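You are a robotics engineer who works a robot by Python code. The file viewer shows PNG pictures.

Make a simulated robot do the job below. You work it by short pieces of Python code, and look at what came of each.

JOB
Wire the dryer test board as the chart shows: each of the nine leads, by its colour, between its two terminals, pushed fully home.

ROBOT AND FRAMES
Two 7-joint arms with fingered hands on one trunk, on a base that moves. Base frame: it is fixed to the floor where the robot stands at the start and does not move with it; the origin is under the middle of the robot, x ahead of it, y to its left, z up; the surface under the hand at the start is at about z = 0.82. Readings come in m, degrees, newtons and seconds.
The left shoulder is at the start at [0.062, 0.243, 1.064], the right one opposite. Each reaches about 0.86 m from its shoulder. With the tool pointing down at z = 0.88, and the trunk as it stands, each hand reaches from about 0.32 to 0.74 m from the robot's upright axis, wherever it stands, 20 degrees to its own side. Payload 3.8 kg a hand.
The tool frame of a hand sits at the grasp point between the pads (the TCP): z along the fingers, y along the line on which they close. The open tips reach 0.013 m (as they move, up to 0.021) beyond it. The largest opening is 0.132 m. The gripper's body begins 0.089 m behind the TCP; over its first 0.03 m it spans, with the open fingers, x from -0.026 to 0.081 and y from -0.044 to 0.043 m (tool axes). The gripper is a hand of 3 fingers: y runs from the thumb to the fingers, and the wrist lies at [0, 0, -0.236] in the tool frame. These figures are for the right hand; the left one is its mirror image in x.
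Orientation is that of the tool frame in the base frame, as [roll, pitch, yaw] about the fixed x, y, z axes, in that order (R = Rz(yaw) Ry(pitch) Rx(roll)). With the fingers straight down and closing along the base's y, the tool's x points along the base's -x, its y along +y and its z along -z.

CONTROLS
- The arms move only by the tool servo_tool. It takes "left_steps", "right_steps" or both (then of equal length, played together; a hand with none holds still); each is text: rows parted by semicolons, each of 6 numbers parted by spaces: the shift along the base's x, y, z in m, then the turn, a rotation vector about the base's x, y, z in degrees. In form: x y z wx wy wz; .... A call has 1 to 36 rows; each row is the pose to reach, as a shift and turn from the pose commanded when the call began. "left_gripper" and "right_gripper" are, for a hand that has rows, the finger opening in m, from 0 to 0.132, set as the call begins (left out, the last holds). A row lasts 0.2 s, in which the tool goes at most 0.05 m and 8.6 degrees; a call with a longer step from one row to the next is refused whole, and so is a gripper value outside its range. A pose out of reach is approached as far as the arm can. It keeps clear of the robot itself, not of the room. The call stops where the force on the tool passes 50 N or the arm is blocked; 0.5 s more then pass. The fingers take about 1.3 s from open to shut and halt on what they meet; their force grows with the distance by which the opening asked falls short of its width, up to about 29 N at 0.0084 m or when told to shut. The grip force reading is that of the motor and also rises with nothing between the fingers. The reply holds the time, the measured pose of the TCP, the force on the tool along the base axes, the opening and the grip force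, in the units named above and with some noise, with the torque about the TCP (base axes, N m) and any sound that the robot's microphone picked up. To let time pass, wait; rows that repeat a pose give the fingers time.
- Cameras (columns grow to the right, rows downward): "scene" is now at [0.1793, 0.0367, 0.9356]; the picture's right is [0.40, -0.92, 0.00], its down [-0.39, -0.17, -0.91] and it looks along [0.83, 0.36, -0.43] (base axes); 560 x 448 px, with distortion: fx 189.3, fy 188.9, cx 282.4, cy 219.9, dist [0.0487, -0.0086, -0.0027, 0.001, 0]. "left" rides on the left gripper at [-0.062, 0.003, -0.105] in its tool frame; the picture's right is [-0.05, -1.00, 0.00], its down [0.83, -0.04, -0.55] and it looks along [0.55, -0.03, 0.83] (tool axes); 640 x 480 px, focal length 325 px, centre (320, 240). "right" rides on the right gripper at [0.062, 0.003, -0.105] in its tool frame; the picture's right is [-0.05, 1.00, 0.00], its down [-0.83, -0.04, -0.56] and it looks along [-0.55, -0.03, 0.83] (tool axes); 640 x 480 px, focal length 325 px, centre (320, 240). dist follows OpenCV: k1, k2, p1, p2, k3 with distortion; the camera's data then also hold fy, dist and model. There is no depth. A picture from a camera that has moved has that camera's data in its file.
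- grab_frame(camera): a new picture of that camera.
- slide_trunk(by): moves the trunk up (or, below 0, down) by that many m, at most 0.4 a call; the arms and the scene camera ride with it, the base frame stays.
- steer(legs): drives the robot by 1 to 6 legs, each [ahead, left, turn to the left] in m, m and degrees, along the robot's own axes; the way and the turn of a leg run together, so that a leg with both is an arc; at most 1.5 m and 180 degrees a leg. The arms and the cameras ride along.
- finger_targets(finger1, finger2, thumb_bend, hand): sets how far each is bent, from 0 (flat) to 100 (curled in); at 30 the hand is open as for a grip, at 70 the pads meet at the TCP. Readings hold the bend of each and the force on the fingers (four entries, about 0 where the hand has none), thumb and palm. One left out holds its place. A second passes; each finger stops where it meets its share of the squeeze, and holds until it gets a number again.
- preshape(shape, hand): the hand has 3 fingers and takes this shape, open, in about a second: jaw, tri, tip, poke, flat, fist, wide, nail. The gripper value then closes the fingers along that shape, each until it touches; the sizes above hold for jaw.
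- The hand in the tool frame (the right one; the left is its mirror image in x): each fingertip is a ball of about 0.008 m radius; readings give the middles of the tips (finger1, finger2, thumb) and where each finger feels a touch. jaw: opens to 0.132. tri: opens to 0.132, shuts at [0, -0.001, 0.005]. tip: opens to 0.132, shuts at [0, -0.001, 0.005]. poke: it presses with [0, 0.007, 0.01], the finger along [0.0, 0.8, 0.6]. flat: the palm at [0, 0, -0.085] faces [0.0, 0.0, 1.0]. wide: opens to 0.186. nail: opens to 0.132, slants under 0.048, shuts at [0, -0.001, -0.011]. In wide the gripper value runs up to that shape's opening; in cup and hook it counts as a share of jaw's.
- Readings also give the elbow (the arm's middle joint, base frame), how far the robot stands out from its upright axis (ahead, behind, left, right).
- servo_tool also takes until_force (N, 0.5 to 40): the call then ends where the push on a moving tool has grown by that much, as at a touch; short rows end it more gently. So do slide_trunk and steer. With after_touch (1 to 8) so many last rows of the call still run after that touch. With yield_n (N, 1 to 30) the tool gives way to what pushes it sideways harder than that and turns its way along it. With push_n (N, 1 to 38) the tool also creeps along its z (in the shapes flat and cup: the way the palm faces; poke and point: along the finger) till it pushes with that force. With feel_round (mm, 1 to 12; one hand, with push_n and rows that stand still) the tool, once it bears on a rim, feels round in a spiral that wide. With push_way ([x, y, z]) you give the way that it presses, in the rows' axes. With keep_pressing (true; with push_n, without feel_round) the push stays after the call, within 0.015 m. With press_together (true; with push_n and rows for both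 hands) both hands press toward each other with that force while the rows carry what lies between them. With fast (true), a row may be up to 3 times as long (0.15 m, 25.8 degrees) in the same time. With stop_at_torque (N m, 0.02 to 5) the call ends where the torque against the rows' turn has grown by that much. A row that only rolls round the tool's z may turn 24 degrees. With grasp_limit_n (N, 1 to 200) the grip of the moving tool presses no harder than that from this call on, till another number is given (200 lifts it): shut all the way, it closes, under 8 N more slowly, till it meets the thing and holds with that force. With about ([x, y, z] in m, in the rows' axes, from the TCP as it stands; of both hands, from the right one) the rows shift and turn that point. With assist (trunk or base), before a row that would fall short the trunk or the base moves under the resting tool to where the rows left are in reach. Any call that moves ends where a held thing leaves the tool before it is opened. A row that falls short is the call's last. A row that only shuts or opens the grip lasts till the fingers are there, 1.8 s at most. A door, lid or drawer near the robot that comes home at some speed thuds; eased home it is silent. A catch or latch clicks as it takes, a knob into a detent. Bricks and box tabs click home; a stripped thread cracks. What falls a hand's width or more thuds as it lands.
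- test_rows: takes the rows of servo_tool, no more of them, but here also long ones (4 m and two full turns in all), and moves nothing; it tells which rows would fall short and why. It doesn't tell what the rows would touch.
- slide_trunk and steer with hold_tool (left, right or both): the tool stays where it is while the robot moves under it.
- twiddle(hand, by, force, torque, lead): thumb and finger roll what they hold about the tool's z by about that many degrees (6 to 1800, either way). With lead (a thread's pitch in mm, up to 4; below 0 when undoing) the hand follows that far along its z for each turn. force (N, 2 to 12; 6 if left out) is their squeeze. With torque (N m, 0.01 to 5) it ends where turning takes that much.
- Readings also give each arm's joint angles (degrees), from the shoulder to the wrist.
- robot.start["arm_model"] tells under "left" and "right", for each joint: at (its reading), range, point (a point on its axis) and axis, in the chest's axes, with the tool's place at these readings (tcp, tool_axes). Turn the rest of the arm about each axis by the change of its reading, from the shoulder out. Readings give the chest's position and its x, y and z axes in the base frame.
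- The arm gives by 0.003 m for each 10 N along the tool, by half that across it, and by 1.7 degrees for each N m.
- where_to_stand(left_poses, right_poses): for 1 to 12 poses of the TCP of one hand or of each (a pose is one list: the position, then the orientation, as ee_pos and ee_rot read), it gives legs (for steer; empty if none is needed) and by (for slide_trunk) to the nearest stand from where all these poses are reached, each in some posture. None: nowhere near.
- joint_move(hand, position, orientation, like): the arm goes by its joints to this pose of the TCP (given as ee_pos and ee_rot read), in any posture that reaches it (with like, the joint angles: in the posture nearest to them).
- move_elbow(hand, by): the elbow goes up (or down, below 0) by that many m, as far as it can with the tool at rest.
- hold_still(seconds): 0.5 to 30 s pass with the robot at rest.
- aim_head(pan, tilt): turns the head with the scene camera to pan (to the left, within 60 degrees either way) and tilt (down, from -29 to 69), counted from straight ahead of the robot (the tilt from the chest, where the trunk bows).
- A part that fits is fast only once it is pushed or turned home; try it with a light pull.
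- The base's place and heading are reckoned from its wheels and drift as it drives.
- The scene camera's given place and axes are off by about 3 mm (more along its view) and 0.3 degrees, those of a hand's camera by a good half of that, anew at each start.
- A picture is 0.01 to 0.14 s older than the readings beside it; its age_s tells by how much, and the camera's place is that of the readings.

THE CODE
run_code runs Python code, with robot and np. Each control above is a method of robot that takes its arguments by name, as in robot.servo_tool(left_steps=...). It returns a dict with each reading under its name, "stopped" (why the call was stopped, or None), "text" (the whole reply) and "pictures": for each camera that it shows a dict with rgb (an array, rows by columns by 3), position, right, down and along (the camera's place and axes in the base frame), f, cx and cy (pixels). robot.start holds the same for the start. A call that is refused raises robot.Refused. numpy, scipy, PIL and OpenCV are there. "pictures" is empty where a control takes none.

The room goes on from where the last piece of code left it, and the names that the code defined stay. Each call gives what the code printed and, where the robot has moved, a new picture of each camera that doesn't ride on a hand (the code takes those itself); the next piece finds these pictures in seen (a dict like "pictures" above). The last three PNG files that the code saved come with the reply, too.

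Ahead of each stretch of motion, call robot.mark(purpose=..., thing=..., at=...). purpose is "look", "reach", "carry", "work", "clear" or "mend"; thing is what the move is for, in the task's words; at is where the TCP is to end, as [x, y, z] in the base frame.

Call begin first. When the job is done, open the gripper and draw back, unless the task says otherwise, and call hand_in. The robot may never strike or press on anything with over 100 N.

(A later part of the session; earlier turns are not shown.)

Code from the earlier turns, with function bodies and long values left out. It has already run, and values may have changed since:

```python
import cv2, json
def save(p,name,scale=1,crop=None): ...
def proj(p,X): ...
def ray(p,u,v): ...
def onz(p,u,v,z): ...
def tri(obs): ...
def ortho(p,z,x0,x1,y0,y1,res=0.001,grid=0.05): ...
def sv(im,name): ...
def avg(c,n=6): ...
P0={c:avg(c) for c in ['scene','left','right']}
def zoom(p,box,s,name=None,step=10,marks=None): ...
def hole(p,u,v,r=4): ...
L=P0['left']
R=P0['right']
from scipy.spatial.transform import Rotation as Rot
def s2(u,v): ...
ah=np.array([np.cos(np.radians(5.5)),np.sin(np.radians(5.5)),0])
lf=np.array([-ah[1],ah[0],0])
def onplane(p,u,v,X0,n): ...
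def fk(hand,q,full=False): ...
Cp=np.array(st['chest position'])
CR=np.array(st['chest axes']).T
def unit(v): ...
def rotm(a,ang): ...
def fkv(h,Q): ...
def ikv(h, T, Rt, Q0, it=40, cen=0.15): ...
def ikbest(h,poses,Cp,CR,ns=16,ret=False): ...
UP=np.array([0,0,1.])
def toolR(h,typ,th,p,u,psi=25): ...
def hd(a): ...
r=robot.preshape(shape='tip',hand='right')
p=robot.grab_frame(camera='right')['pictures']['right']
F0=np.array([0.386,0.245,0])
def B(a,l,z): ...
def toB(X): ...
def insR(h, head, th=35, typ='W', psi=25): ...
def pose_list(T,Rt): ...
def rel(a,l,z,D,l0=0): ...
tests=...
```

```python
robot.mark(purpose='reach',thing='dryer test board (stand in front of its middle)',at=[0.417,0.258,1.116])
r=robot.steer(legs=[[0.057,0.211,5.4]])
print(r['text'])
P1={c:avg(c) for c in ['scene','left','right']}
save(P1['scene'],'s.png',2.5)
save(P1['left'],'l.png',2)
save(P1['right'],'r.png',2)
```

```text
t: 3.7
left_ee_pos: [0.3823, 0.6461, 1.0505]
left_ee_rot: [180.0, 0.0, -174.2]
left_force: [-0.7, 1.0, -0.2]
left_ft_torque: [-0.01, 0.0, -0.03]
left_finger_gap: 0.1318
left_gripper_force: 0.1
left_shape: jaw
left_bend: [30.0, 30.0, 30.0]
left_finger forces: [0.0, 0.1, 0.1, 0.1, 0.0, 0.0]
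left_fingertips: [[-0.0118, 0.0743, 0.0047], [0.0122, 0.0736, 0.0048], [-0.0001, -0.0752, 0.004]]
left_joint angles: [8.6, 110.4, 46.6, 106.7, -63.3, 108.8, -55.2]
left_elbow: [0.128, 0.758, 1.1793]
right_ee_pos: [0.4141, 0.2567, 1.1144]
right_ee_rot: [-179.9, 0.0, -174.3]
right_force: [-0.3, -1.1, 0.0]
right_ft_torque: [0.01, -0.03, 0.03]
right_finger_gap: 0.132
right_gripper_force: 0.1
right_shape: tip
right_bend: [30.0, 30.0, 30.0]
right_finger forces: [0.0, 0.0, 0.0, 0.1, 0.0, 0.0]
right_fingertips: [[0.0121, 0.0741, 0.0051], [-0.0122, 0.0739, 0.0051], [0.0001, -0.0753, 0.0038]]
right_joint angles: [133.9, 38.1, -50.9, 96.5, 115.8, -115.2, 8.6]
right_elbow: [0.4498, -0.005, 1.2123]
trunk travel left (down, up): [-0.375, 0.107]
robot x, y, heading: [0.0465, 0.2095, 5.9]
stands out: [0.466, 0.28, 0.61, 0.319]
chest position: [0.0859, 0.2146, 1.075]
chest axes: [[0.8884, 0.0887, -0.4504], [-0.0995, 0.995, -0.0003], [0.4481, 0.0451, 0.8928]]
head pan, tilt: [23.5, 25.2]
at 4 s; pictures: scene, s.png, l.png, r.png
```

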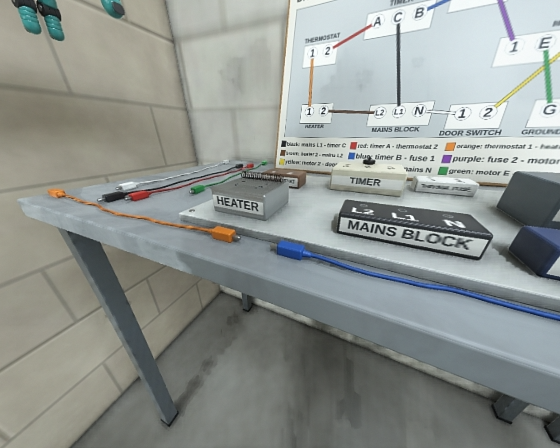

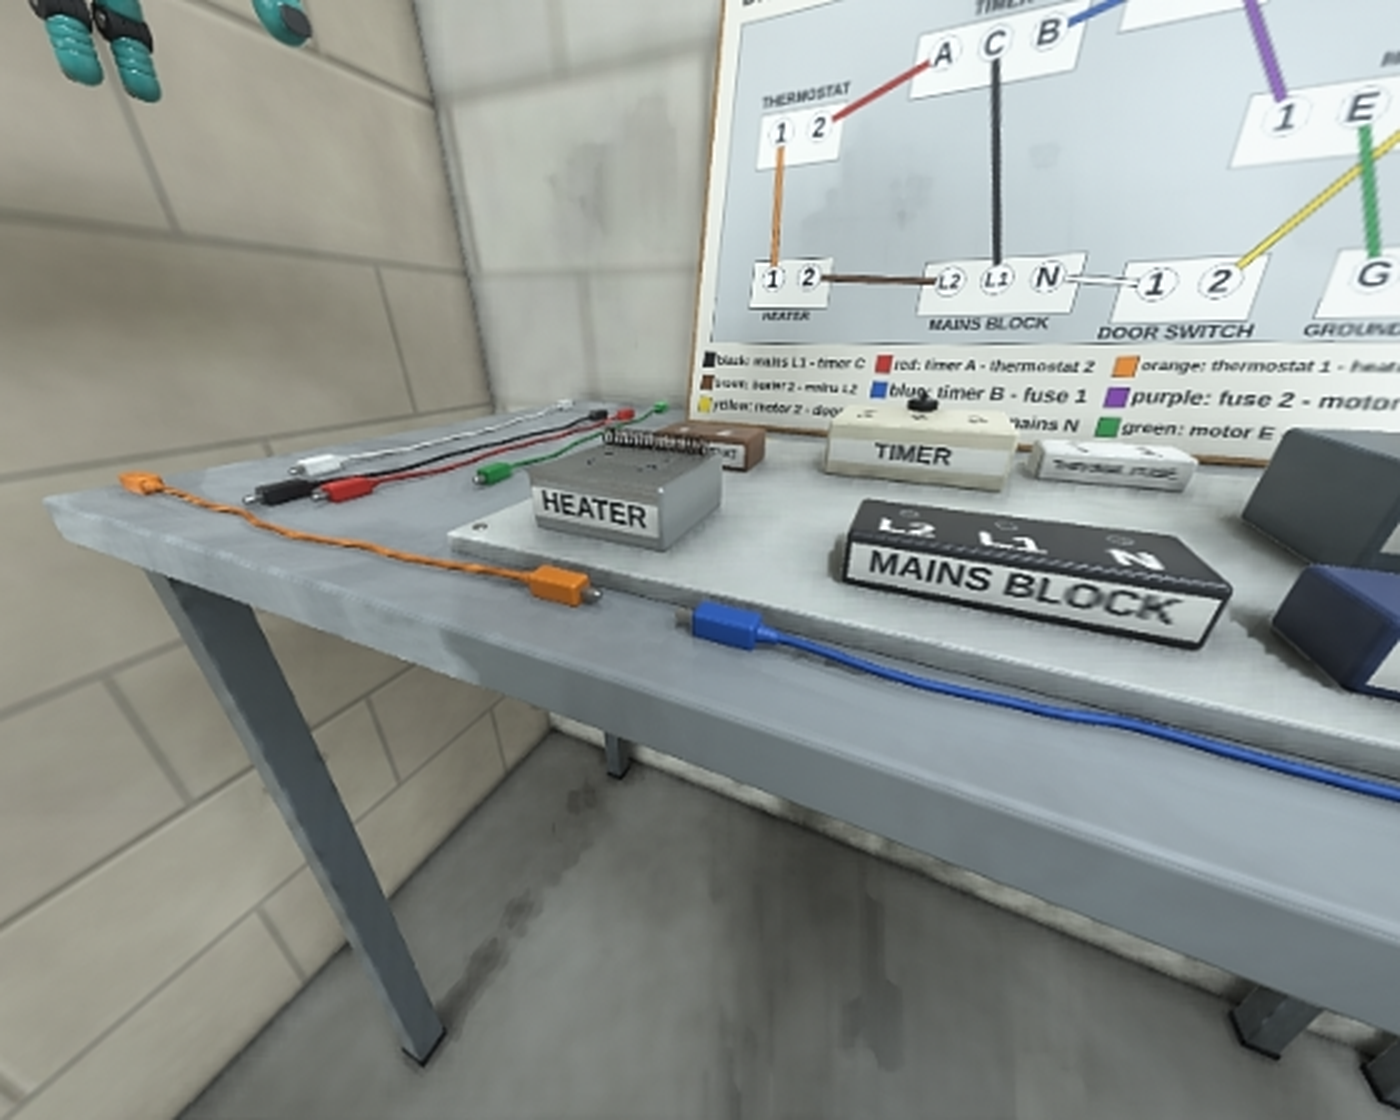

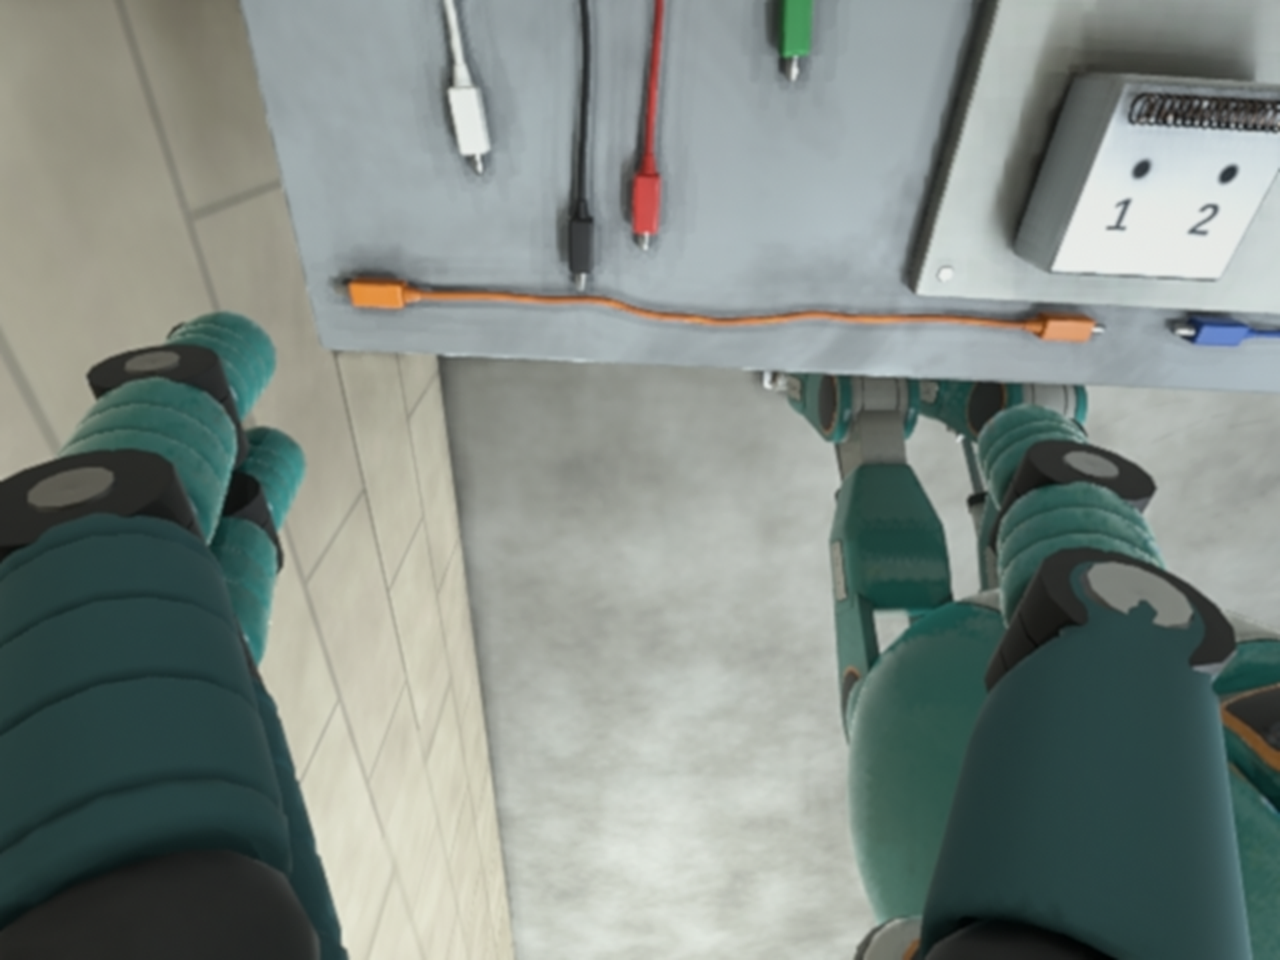

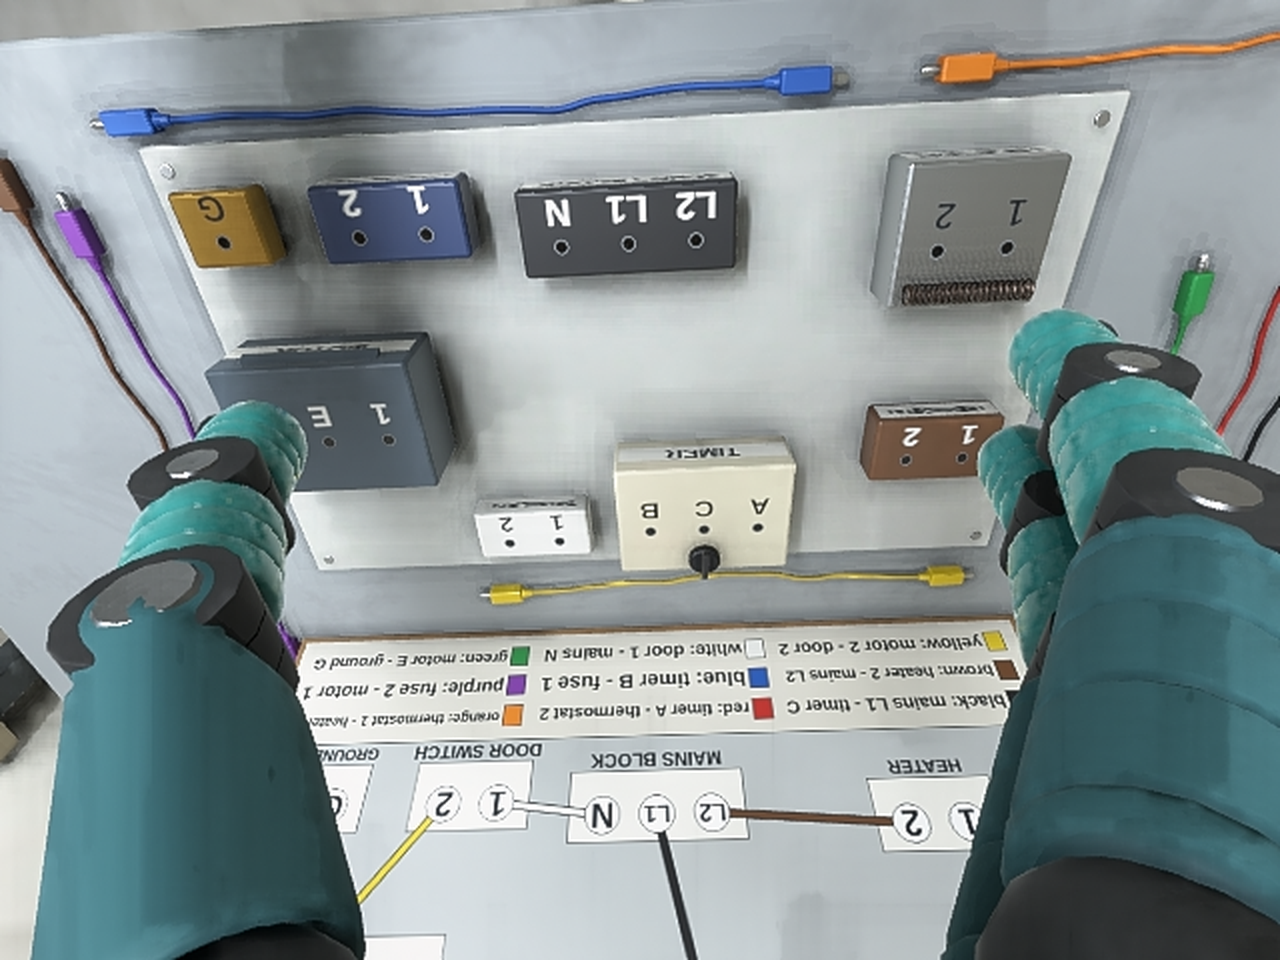

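```python
from scipy.optimize import least_squares
from scipy.ndimage import map_coordinates, gaussian_filter
def ringfit(p,X,rad=0.0025,search=0.0035,show=False):
    # centre of a round mark on a level plane near X, by point symmetry
    g=np.asarray(p['rgb']).astype(float).mean(2); res=0.0002
    n=int((search+0.006)/res); a=np.arange(-n,n+1)*res
    A,Bq=np.meshgrid(a,a,indexing='ij')
    uv=proj(p,np.stack([X[0]+A,X[1]+Bq,np.full_like(A,X[2])],-1))
    im=map_coordinates(g,[uv[...,1],uv[...,0]],order=3,mode='nearest').astype(np.float32)
    k=int(0.0048/res); kk=np.arange(-k,k+1)*res; rr=np.hypot(*np.meshgrid(kk,kk))
    T=np.where(rr<rad,-1.,np.where(rr<0.0037,1.,0.3)).astype(np.float32); T=gaussian_filter(T,2)
    c=cv2.matchTemplate(im,T,cv2.TM_CCOEFF_NORMED)
    m=int(search/res); o=n-k; c=c[o-m:o+m+1,o-m:o+m+1]
    i,j=np.unravel_index(c.argmax(),c.shape); di=dj=0
    if 0<i<2*m and 0<j<2*m:
        di=(c[i-1,j]-c[i+1,j])/(2*(c[i-1,j]-2*c[i,j]+c[i+1,j])); dj=(c[i,j-1]-c[i,j+1])/(2*(c[i,j-1]-2*c[i,j]+c[i,j+1]))
    Y=np.array([X[0]+(i+di-m)*res,X[1]+(j+dj-m)*res,X[2]])
    return proj(p,Y),float(c.max())
ZS=dict(G=.855,d=.859,m=.884,f=.854,L=.862,N=.862,h=.866,t=.874,s=.858)
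PIC={};OBS=[]
def addpic(pid,p,cam,stand): PIC[pid]=dict(p=p,cam=cam,stand=stand)
for c in P0: addpic(c+'0',P0[c],c,0); addpic(c+'1',P1[c],c,1)
def addhole(pid,name,u,v):
    p=PIC[pid]['p']; uv,q=ringfit(p,onz(p,u,v,ZS[name[0]]),search=0.002); OBS.append((pid,name,uv[0],uv[1],0.2)); return name,np.round(uv-[u,v],1),round(q,2)
for n,uv in dict(G=(342.2,167.8),d2=(409.6,160),d1=(441.8,155.5),m2=(352.3,257),mE=(380.3,253.8),m1=(409,250.5),f2=(439,291.6),f1=(463.5,289),N=(506,155.3),L1=(539.3,150.3),L2=(573.3,145.5)).items(): print(addhole('right0',n,*uv),end=' ')
for n,uv in dict(G=(223,242),d2=(360,238),d1=(426,234),mE=(329,442),m1=(389,439),f2=(510,543),f1=(560,541),N=(561,247),L1=(628,243),L2=(696,240),h2=(937,251),h1=(1007,247),tB=(651,531),tC=(704,529),tA=(758,527),s2=(906,460),s1=(962,457)).items(): print(addhole('right1',n,uv[0]/2-.25,uv[1]/2-.25),end=' ')
for n,uv in dict(h1=(257.7,29.8),h2=(306,27),N=(566.3,27.4)).items(): print(addhole('left0',n,*uv),end=' ')
OBS+= [('left0','L2',470.8,32.7,.3),('left0','L1',518.3,30.1,.3)]
for n,uv in dict(h1=(570.5,84),h2=(614,86.7)).items(): print(addhole('left1',n,*uv),end=' ')
R1=P1['right'];L1p=P1['left'];S1=P1['scene']
a=zoom(S1,(170,195,320,265),10); b=zoom(S1,(330,190,480,245),10); sv(np.vstack([a,b]),'s.png')
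a=np.hstack([zoom(R1,(40,50,115,100),10),zoom(R1,(505,20,580,70),10)]); b=np.hstack([zoom(R1,(140,265,215,315),10),zoom(R1,(445,255,520,305),10)]); c=np.hstack([zoom(R1,(410,20,485,60),10),zoom(L1p,(440,120,515,160),10)])
sv(np.vstack([a,b,c]),'r.png')
```

```text
('G', array([ 0.1, -0. ]), 0.82) ('d2', array([0.2, 0.1]), 0.82) ('d1', array([0.2, 0.1]), 0.86) ('m2', array([0.1, 0.1]), 0.86) ('mE', array([0.2, 0.2]), 0.86) ('m1', array([ 0., -0.]), 0.81) ('f2', array([ 0., -0.]), 0.61) ('f1', array([ 0.1, -0. ]), 0.65) ('N', array([-0.4, -0.3]), 0.79) ('L1', array([-0.3, -0.1]), 0.79) ('L2', array([-0.4,  0.1]), 0.79) ('G', array([0.2, 0.2]), 0.76) ('d2', array([-0.5, -0.2]), 0.85) ('d1', array([-0. ,  0.1]), 0.83) ('mE', array([-0.2, -0.1]), 0.78) ('m1', array([-0.4,  0.3]), 0.78) ('f2', array([-0.2, -0.1]), 0.61) ('f1', array([-0.3, -0.1]), 0.63) ('N', array([ 0. , -0.1]), 0.85) ('L1', array([0.1, 0.2]), 0.84) ('L2', array([-0.2, -0.1]), 0.81) ('h2', array([-0.,  0.]), 0.8) ('h1', array([-0.2,  0.2]), 0.81) ('tB', array([-0.5,  0. ]), 0.58) ('tC', array([-0.2,  0. ]), 0.59) ('tA', array([-0.2, -0. ]), 0.6) ('s2', array([-0.3, -0.1]), 0.84) ('s1', array([-0.2,  0.1]), 0.81) ('h1', array([-0.4, -0.1]), 0.8) ('h2', array([-0.3, -0.1]), 0.73) ('N', array([ 0.1, -0. ]), 0.93) ('h1', array([-0.,  0.]), 0.6) ('h2', array([-0.2, -0.2]), 0.61)
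at 4 s; pictures: s.png, r.png
```

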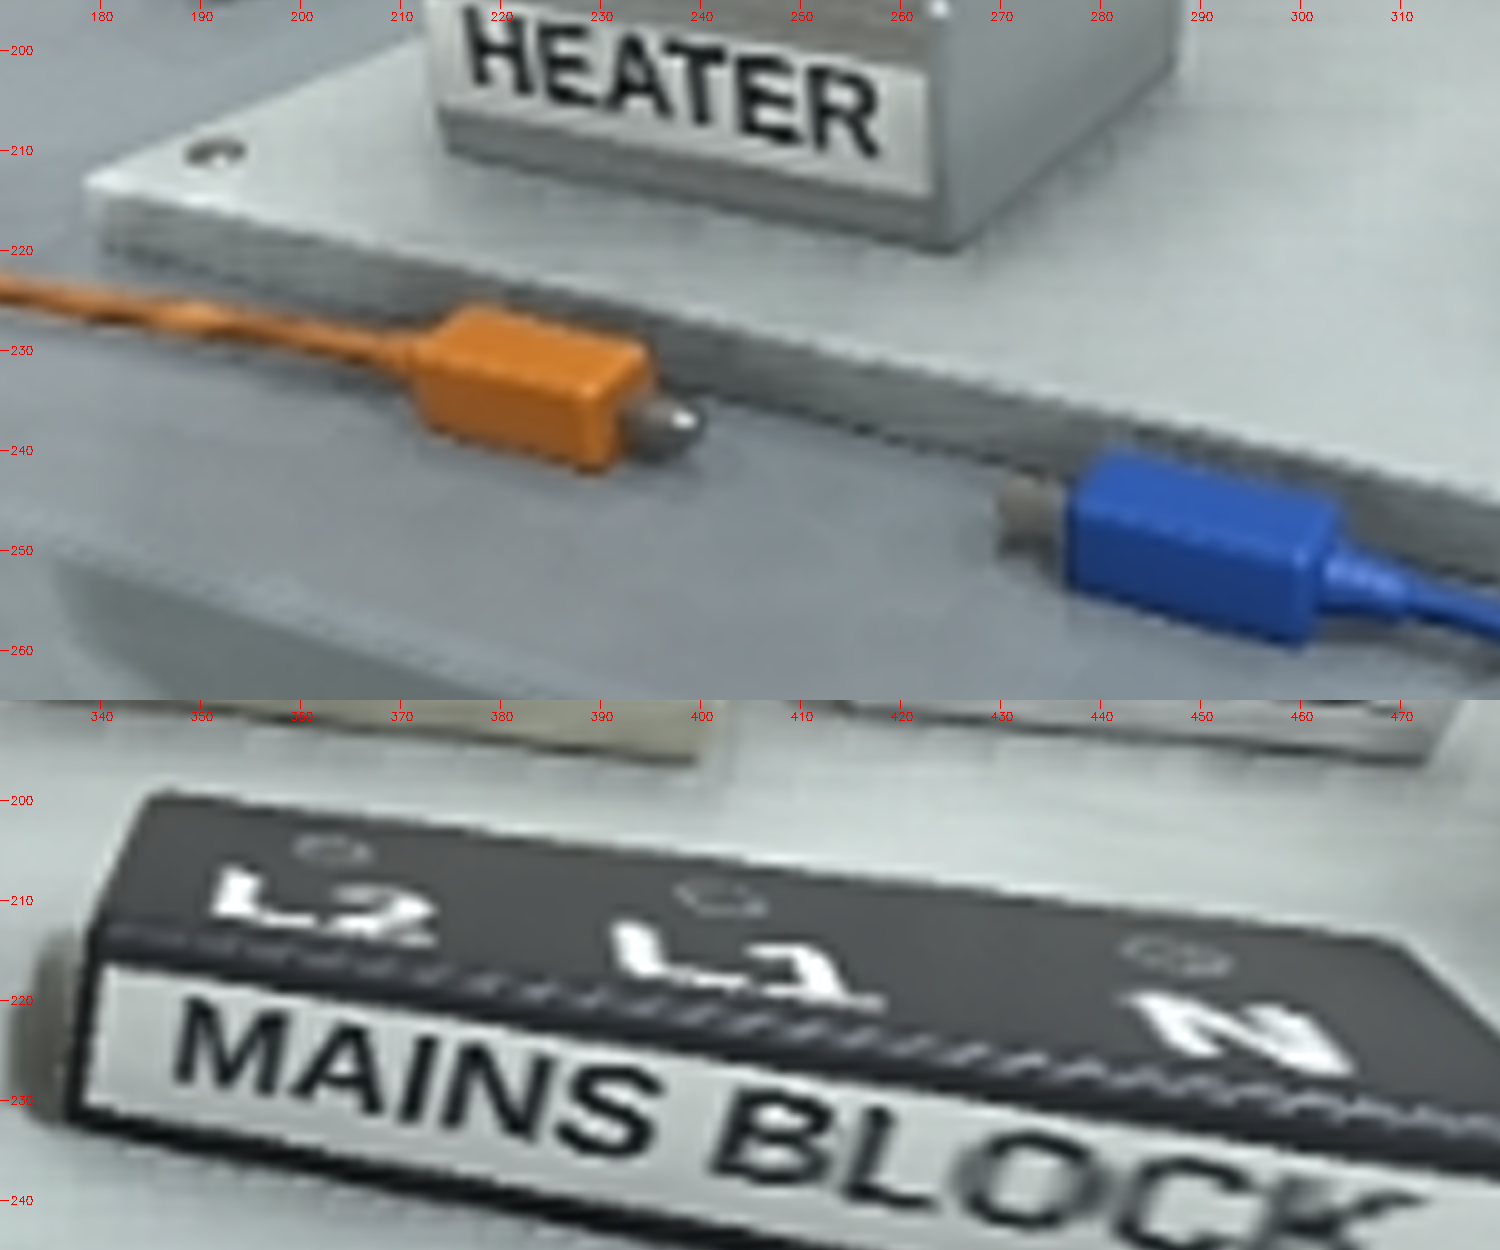

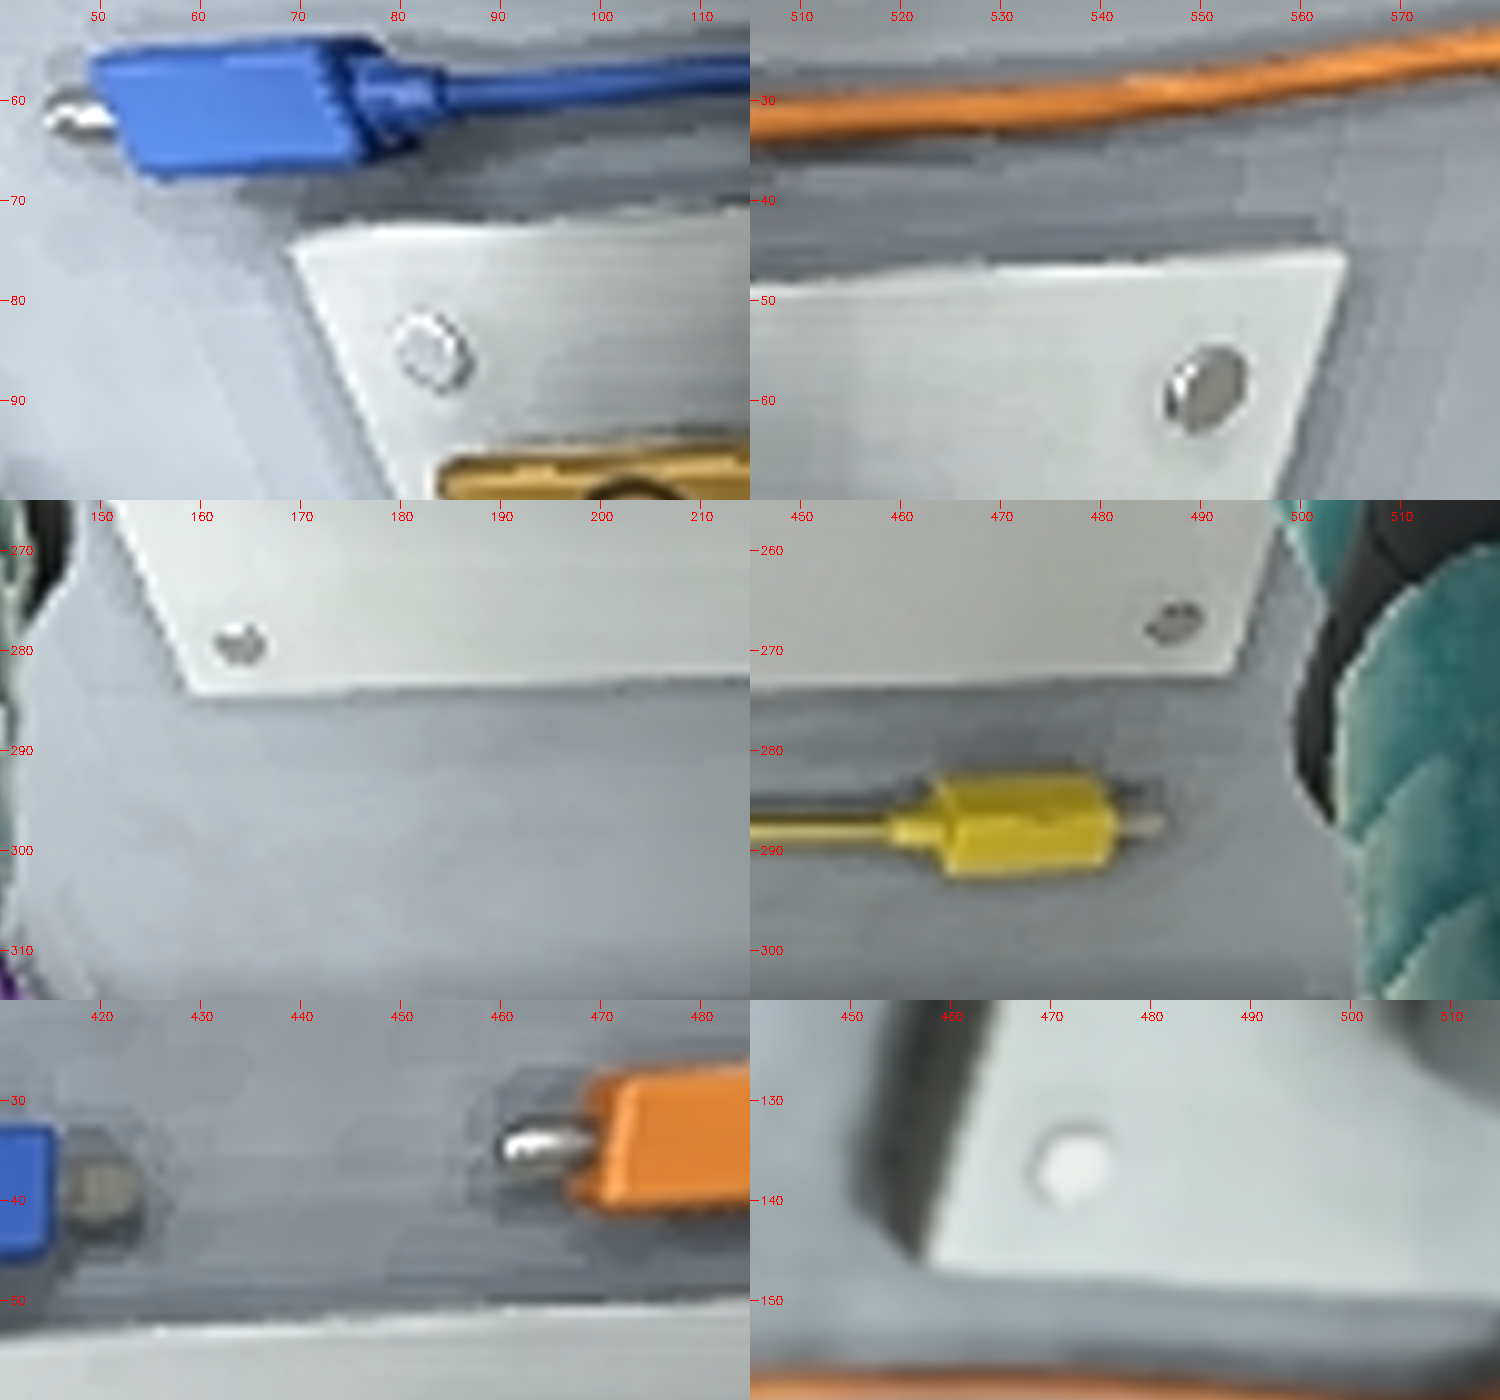

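```python
OBS+=[('right0','scFR',314.5,137.6,.4),('right0','scBR',341.3,304.3,.4),('right0','cFR',303.3,128.9,.5),('right0','cBR',334.5,309.3,.5),
 ('right1','scFR',83.4,85.4,.4),('right1','scFL',550.7,58.9,.4),('right1','scBR',164,279.4,.4),('right1','scBL',487.4,267.3,.4),('right1','cFR',68.8,74.3,.5),('right1','cFL',564.8,45,.5),('right1','cBR',159,284.5,.5),('right1','cBL',493,272.2,.5),
 ('left1','scFL',472.2,136.5,.5),('left1','cFL',457.3,146.8,.5),('left0','scFL',218.3,101.8,.6),('left0','cFL',209.8,115.2,.6),
 ('scene0','scFR',394.7,223,.4),('scene0','cFR',407.5,230.3,.6),('scene0','cFL',89.3,186.8,.6),('scene0','scFL',100,185.2,.4),('scene0','G',369.8,196.2,.4),('scene0','d2',312,187.3,.6),('scene0','d1',288.5,185,.6),
 ('scene1','scFL',191.5,210.3,.4),('scene1','cFL',178.2,212.8,.6),('scene1','L2',363.3,204.9,.3),('scene1','L1',402,209.8,.3),('scene1','N',447.5,215.6,.3)]
BLK={'G':['G'],'d':['d2','d1'],'m':['m2','mE','m1'],'f':['f2','f1'],'L':['N','L1','L2'],'h':['h2','h1'],'t':['tB','tC','tA'],'s':['s2','s1']}
BP=dict(G=[.046,-.218,.855],d=[.046,-.14,.859],m=[.156,-.218,.884],f=[.263,-.094,.854],L=[.055,-.034,.862],h=[.067,.163,.866],t=[.24,.0,.874],s=[.2,.17,.858])
PAR={'blk_'+k:np.array(v) for k,v in BP.items()}
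PAR['misc']=np.array([0.036,0.26,0.30,0.012,0.834])
for c in ['left','right','scene']: PAR['cam_'+c]=np.zeros(6)
PAR['st_0']=np.array([0.386,0.245,np.radians(5.5)]); PAR['st_1']=PAR['st_0'].copy()
for pid in PIC: PAR['pic_'+pid]=np.zeros(6)
XOBS=[]  # extra residual functions
def points(Pm):
    pitch,hw,dp,ins,zb=Pm['misc']; out={}
    for k,ns in BLK.items():
        for i,n in enumerate(ns): out[n]=Pm['blk_'+k]+[0,i*pitch,0]
    for n,(sa,sl) in dict(FR=(0,-1),FL=(0,1),BR=(1,-1),BL=(1,1)).items():
        out['c'+n]=np.array([sa*dp,sl*hw,zb]); out['sc'+n]=np.array([sa*dp+(1-2*sa)*ins,sl*(hw-ins),zb+0.001])
    for k in Pm:
        if k.startswith('pt_'): out[k[3:]]=Pm[k]
    return out
def Rz(a): return np.array([[np.cos(a),-np.sin(a),0],[np.sin(a),np.cos(a),0],[0,0,1]])
def fixcam(p,cam,stand=None,Pm=None,pid=None):
    # picture with the mount corrected; in map frame if stand given, else base frame
    Pm=Pm or PAR; q=dict(p)
    M=np.stack([p['right'],p['down'],p['along']],1); U_,_,V_=np.linalg.svd(M); M=U_@V_
    d=Pm['cam_'+cam]+(Pm['pic_'+pid] if pid else 0)
    pos=np.asarray(p['position'])+M@d[:3]; M=M@Rot.from_rotvec(d[3:]).as_matrix()
    if stand is not None:
        s=Pm['st_%d'%stand]; Rs=Rz(s[2]); pos=Rs.T@(pos-[s[0],s[1],0]); M=Rs.T@M
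    q['position']=pos; q['right'],q['down'],q['along']=M.T
    return q
def mp(pid): d=PIC[pid]; return fixcam(d['p'],d['cam'],d['stand'],pid=pid)
def BA(verbose=True,only=None):
    for pid in PIC: PAR.setdefault('pic_'+pid,np.zeros(6))
    keys=[k for k in PAR if only is None or only(k)]; sizes=[len(PAR[k]) for k in keys]; off=np.cumsum([0]+sizes)
    def unpack(x):
        Pm=dict(PAR); Pm.update({k:x[off[i]:off[i+1]] for i,k in enumerate(keys)}); return Pm
    bypic={}
    for o in OBS: bypic.setdefault(o[0],[]).append(o)
    def res(x,det=False):
        Pm=unpack(x); pts=points(Pm); r=[];D={}
        for pid,os_ in bypic.items():
            d=PIC[pid]; q=fixcam(d['p'],d['cam'],d['stand'],Pm,pid)
            e=proj(q,np.array([pts[o[1]] for o in os_]))-np.array([o[2:4] for o in os_]); D[pid]=(os_,e)
            r.append((e/np.array([o[4] for o in os_])[:,None]).ravel())
        for c,(sp,sr) in dict(left=(.0018,.2),right=(.0018,.2),scene=(.003,.35)).items():
            r.append(Pm['cam_'+c]/np.r_[sp,sp,sp*1.5,[np.radians(sr)]*3])
        for pid in PIC: r.append(Pm['pic_'+pid]/np.r_[[.0003]*3,[np.radians(.05)]*3])
        n=1
        while 'st_%d'%n in Pm: r.append((Pm['st_%d'%n]-Pm['st_%d'%(n-1)])/[.006,.006,np.radians(.6)]); n+=1
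        r.append([(Pm['misc'][0]-.036)/.0002,(Pm['misc'][1]-.26)/.001,(Pm['misc'][2]-.3)/.001])
        for f in XOBS: r.append(np.atleast_1d(f(Pm,pts)))
        return D if det else np.concatenate(r)
    x0=np.concatenate([PAR[k] for k in keys])
    s=least_squares(res,x0,x_scale=1e-3,loss='soft_l1',f_scale=2,max_nfev=30)
    PAR.update({k:v.copy() for k,v in unpack(s.x).items()})
    if verbose:
        sd=np.sqrt(np.diag(np.linalg.pinv(s.jac.T@s.jac))); 
        for i,k in enumerate(keys):
            if not k.startswith('pic_'): print(k,(PAR[k]*1000).round(1),'+-',(sd[off[i]:off[i+1]]*1000).round(1))
        print({pid:round(float(np.sqrt((e**2).mean())),2) for pid,(o,e) in res(s.x,True).items()})
    return res(s.x,True)
D_=BA()
```

```text
blk_G [  45.4 -220.9  853.9] +- [0.3 0.6 1.7]
blk_d [  45.5 -143.7  859.9] +- [0.3 0.4 1.7]
blk_m [ 155.5 -221.9  884.1] +- [0.5 0.6 1.7]
blk_f [260.6 -98.6 856.1] +- [0.8 0.3 1.9]
blk_L [ 55.5 -36.4 860. ] +- [0.3 0.2 1.7]
blk_h [ 65.7 162.5 867.6] +- [0.3 0.4 1.7]
blk_t [239.7   3.4 875.4] +- [1.6 0.3 2.6]
blk_s [200.8 172.2 860.1] +- [2.4 1.9 4.1]
misc [ 36.1 260.2 299.3  11.3 832.8] +- [0.1 0.6 0.7 0.2 1.7]
cam_left [-0.7  0.8  0.3 -0.3 -0.3  2.3] +- [1.4 1.5 1.6 3.1 2.3 2.4]
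cam_right [-1.2  0.1  0.9 -2.6 -1.8 -0.7] +- [1.4 1.4 1.6 1.9 1.8 2.1]
cam_scene [-0.7 -0.7  4.6 -2.4 -2.  -5.4] +- [1.5 1.8 1.6 5.  3.  2.2]
st_0 [387.1 246.1  98.3] +- [1.5 1.4 2.4]
st_1 [387.  245.4  97.8] +- [1.6 1.4 2.6]
{'right0': 0.15, 'right1': 0.15, 'left0': 0.13, 'left1': 0.07, 'scene0': 0.3, 'scene1': 0.14}
at 4 s; pictures: none, as the robot has not moved
```

```python
from scipy.spatial import ConvexHull
from scipy.optimize import minimize
ZT=0.823
DIM=dict(L=0.026,W=0.012,pin=0.010,r=0.0009)
HUE=dict(purple=(283,22),brown=(22,16),blue=(220,16),orange=(27,14),yellow=(54,14),green=(135,22),red=(358,16))
def cmask(rgb,col):
    hsv=cv2.cvtColor(np.asarray(rgb).astype(np.float32)/255,cv2.COLOR_RGB2HSV); H,Sa,V=hsv[...,0],hsv[...,1],hsv[...,2]
    if col=='black': return np.clip((0.30-V)/0.08,0,1)*np.clip((0.45-Sa)/0.15,0,1)
    if col=='white': return np.clip((V-0.74)/0.06,0,1)*np.clip((0.16-Sa)/0.06,0,1)
    h0,w=HUE[col]; dh=np.abs((H-h0+180)%360-180)
    s0=0.38 if col=='blue' else 0.25
    return np.clip((w+6-dh)/8,0,1)*np.clip((Sa-s0)/0.12,0,1)*np.clip((V-0.1)/0.05,0,1)
def teal(rgb):
    hsv=cv2.cvtColor(np.asarray(rgb).astype(np.float32)/255,cv2.COLOR_RGB2HSV); H,Sa,V=hsv[...,0],hsv[...,1],hsv[...,2]
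    return ((np.abs(H-177)<22)&(Sa>0.28)).astype(np.float32)
# plug frame: origin = middle of the body, columns of Rp = [pin direction, n, top]
def plugR(p,u): p=unit(p); u=unit(np.asarray(u)-p*(p@u)); return np.stack([p,np.cross(u,p),u],1)
SG=np.array([[i,j,k] for i in(-1,1) for j in(-1,1) for k in(-1,1)])
EDG=[(i,j) for i in range(8) for j in range(i+1,8) if np.abs(SG[i]-SG[j]).sum()==2]
def boxpts(c,Rp,dim=None,shr=0):
    d=dim or DIM; return c+(SG*(np.array([d['L'],d['W'],d['W']])/2-shr))@Rp.T
def silsamples(p,c,Rp,dim=None,n=9):
    # points on the outline of the rounded box, in the plug frame: (inner point, outward direction)
    d=dim or DIM; X=boxpts(c,Rp,d,d['r']); uv=proj(p,X); hull=ConvexHull(uv).vertices; cen=uv.mean(0); out=[]
    for a,b in zip(hull,np.roll(hull,-1)):
        ln=np.linalg.norm(uv[a]-uv[b])
        if ln<3: continue
        nn=np.array([uv[b,1]-uv[a,1],uv[a,0]-uv[b,0]])/ln
        if nn@(uv[a]-cen)<0: nn=-nn
        N3=unit(np.cross(X[a]-p['position'],X[b]-p['position']))
        if N3@(X[a]-c)<0: N3=-N3
        k=int(np.clip(ln/2,2,30))
        for t in np.linspace(0.12,0.88,k): out.append((SG[a]*(1-t)+SG[b]*t,Rp.T@N3,nn))
    return [np.array(z) for z in zip(*out)]
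def samp3d(sg,nl,c,Rp,d): return c+(sg*(np.array([d['L'],d['W'],d['W']])/2-d['r'])+nl*d['r'])@Rp.T
def edges(p,col,c,Rp,dim=None,rng_=3.5):
    d=dim or DIM; sg,nl,nn=silsamples(p,c,Rp,d); uv=proj(p,samp3d(sg,nl,c,Rp,d))
    if '_m'+col not in p: p['_m'+col]=cmask(p['rgb'],col)
    if '_t' not in p: p['_t']=teal(p['rgb'])
    rgb=np.asarray(p['rgb']).astype(np.float32); ts=np.arange(-rng_-3,rng_+3.01,0.25)
    G=uv[:,None]+ts[None,:,None]*nn[:,None]; co=[G[...,1],G[...,0]]
    pr=np.stack([map_coordinates(rgb[...,k],co,order=1,mode='nearest') for k in range(3)],-1)
    mk=map_coordinates(p['_m'+col],co,order=1); tl=map_coordinates(p['_t'],co,order=1); keep=[];tg=[]
    for i in range(len(uv)):
        cr=[j for j in range(12,len(ts)-13) if mk[i,j]>=0.5>mk[i,j+1]]
        if not cr: continue
        j=min(cr,key=lambda j:abs(ts[j]))
        if mk[i,j-10:j-4].mean()<0.6 or mk[i,j+5:j+11].mean()>0.3: continue
        if p.get('occl',True) and tl[i,j:j+12].mean()>0.25: continue
        ci=pr[i,j-10:j-6].mean(0); cO=pr[i,j+4:j+8].mean(0); dv=ci-cO
        if dv@dv<500: continue
        t=(pr[i]-cO)@dv/(dv@dv); c2=[k for k in range(j-7,j+5) if t[k]>=0.5>t[k+1]]
        if not c2: continue
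        k=c2[-1]; s=ts[k]+0.25*(t[k]-0.5)/(t[k]-t[k+1]); keep.append(i); tg.append(uv[i]+s*nn[i])
    return sg[keep],nl[keep],nn[keep],np.array(tg).reshape(-1,2)
def coarse(pics,col,c,Rp,sig):
    sig=np.array(sig); free=sig>0; data=[]
    for p in pics:
        if '_m'+col not in p: p['_m'+col]=cmask(p['rgb'],col)
        if '_t' not in p: p['_t']=teal(p['rgb'])
        uv=proj(p,boxpts(c,Rp)); sz=np.ptp(uv,axis=0).max(); lo=np.maximum((uv.min(0)-0.7*sz).astype(int),0); hi=(uv.max(0)+0.7*sz).astype(int)
        w=(2*p['_m'+col]-1)*(1-p['_t']); w=w[lo[1]:hi[1],lo[0]:hi[0]]
        if w.size<20: continue
        data.append((p,lo,w,ConvexHull(uv).volume))
    def mk(x):
        d=np.zeros(6); d[free]=x*sig[free]; return c+Rp@d[:3],Rp@Rot.from_rotvec(np.radians(d[3:])).as_matrix()
    def f(x):
        cc,RR=mk(x); s=0
        for p,lo,w,ar in data:
            uv=proj(p,boxpts(cc,RR,shr=0.0003))-lo; hv=uv[ConvexHull(uv).vertices]
            U,V=np.meshgrid(np.arange(w.shape[1]),np.arange(w.shape[0])); dm=np.full(w.shape,1e3)
            for a,b in zip(hv,np.roll(hv,-1,0)):
                e=(b-a)/np.linalg.norm(b-a); dm=np.minimum(dm,(V-a[1])*e[0]-(U-a[0])*e[1])
            s-=(np.clip(dm/1.5+0.5,0,1)*w).sum()/ar
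        return s+0.002*(x@x)
    n=free.sum(); best=minimize(f,np.zeros(n),method='Nelder-Mead',options=dict(initial_simplex=np.vstack([np.zeros(n),np.eye(n)*0.8]),xatol=0.02,fatol=1e-4,maxfev=500))
    return mk(best.x)
def fitplug(pics,col,c0,R0,sig,fitdim=False,docoarse=True,extra=None,verbose=False,init=None):
    # sig: prior widths in the plug frame [m,m,m,deg,deg,deg]
    sig=np.array(sig,float); c,Rp=init if init else (c0,R0)
    if docoarse: c,Rp=coarse(pics,col,c,Rp,np.where(sig>np.r_[[.0006]*3,[1.1]*3],np.minimum(sig,np.r_[[.005]*3,[15]*3]),0))
    x=np.r_[R0.T@(c-c0),np.degrees(Rot.from_matrix(R0.T@Rp).as_rotvec()),0,0]; d=dict(DIM)
    def mk(x): return c0+R0@x[:3],R0@Rot.from_rotvec(np.radians(x[3:6])).as_matrix(),dict(DIM,L=DIM['L']+x[6],W=DIM['W']+x[7])
    for it in range(5):
        c,Rp,d=mk(x); E=[edges(p,col,c,Rp,d,4 if it<2 else 2.5) for p in pics]
        def res(x):
            c,Rp,d=mk(x); r=[x[:6]/sig,x[6:]/(0.003 if fitdim else 1e-5)]
            for p,(sg,nl,nn,tg) in zip(pics,E):
                if len(tg): r.append(((proj(p,samp3d(sg,nl,c,Rp,d))-tg)*nn).sum(1)/0.7)
            if extra: r.append(extra(c,Rp))
            return np.concatenate(r)
        s=least_squares(res,x,x_scale=np.r_[[1e-3]*3,[1]*3,1e-3,1e-3],loss='soft_l1'); x=s.x
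    c,Rp,d=mk(x); sd=np.sqrt(np.diag(np.linalg.pinv(s.jac.T@s.jac)))
    for p,e in zip(pics,E): p['_e']=e[3]
    if verbose: print(col,'shift mm',(x[:3]*1e3).round(1),'turn',x[3:6].round(1),'sd',(sd[:3]*1e3).round(1),sd[3:6].round(1),'n',[len(e[3]) for e in E],'rms',round(0.7*float(np.sqrt((s.fun[8:]**2).mean())),2) if len(s.fun)>8 else None,('dims %.1f %.1f'%(d['L']*1e3,d['W']*1e3)) if fitdim else '')
    return c,Rp
def showplug(p,c,Rp,size=480,half=None,pts=None,wire=True):
    uv=proj(p,boxpts(c,Rp)); cen=proj(p,c); half=half or int(max(np.ptp(uv,axis=0).max()*1.0,14))
    x0,y0=int(cen[0]-half),int(cen[1]-half); s=size/(2*half)
    im=zoom(p,(x0,y0,x0+2*half,y0+2*half),s,step=10 if s>4 else 20); im=cv2.resize(im,(size,size))
    f=lambda q:(int(round((q[0]-x0)*s)),int(round((q[1]-y0)*s)))
    if wire:
        for i,j in EDG: cv2.line(im,f(uv[i]),f(uv[j]),(255,255,0),1,cv2.LINE_AA)
        a,b=proj(p,np.array([c+Rp[:,0]*DIM['L']/2,c+Rp[:,0]*(DIM['L']/2+DIM['pin'])])); cv2.line(im,f(a),f(b),(255,0,0),1,cv2.LINE_AA); cv2.circle(im,f(b),3,(255,0,0),1)
        for e in p.get('_e',[]): cv2.circle(im,f(e),1,(0,255,0),-1)
    for X in (pts if pts is not None else []): cv2.drawMarker(im,f(proj(p,X)),(255,0,255),cv2.MARKER_CROSS,11,1)
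    return im
def grid(ims,n=3):
    ims=list(ims)
    while len(ims)%n: ims.append(np.zeros_like(ims[0]))
    return np.vstack([np.hstack(ims[i:i+n]) for i in range(0,len(ims),n)])
M={k:mp(k) for k in PIC}
PL={}; ims=[]
for name,col,pid,uv,head,pids in [('orR','orange','left0',(300,125),270,['left0','left1','right1','scene1']),('blL','blue','left0',(383.5,120),90,['left0','left1','right1','scene1']),('puN','purple','right0',(263.5,169),180,['right0','right1','scene0']),('blR','blue','right0',(301,118),270,['right0','right1','scene0'])]:
    c=onz(M[pid],*uv,ZT+0.008); c[2]=ZT+0.006
    ps=[M[k] for k in pids]
    c,Rp=fitplug(ps,col,c,plugR(hd(head),UP),[.003,.003,.002,1,1,10],fitdim=True,verbose=True); PL[name]=(c,Rp); print(name,c.round(4))
    ims+=[showplug(p,c,Rp,360) for p in ps]
sv(grid(ims,4),'f.png')
```

```text
orange shift mm [-0.3 -0.5 -1.6] turn [-0.4 -0.1  0. ] sd [0.2 0.1 0.2] [0.8 0.9 0.7] n [27, 29, 32, 27] rms 0.52 dims 24.9 11.0
orR [-0.0146  0.1755  0.8274]
blue shift mm [-0.6  0.3 -1.1] turn [2.8 0.  0.6] sd [0.2 0.1 0.3] [1.5 0.9 0.9] n [27, 26, 27, 29] rms 0.66 dims 24.9 10.4
blL [-0.0137  0.0936  0.8279]
purple shift mm [-1.1  0.5 -1.9] turn [0.7 0.4 0.7] sd [0.4 0.3 0.3] [1.3 1.  1.4] n [21, 31, 21] rms 0.69 dims 25.2 11.0
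puN [ 0.0426 -0.3191  0.8271]
blue shift mm [-0.5 -0.3 -1.2] turn [ 0.5 -0.   0.4] sd [0.3 0.1 0.2] [0.9 0.9 1. ] n [25, 32, 35] rms 0.44 dims 25.5 11.2
blR [-0.0124 -0.2605  0.8278]
at 4 s; pictures: f.png
```

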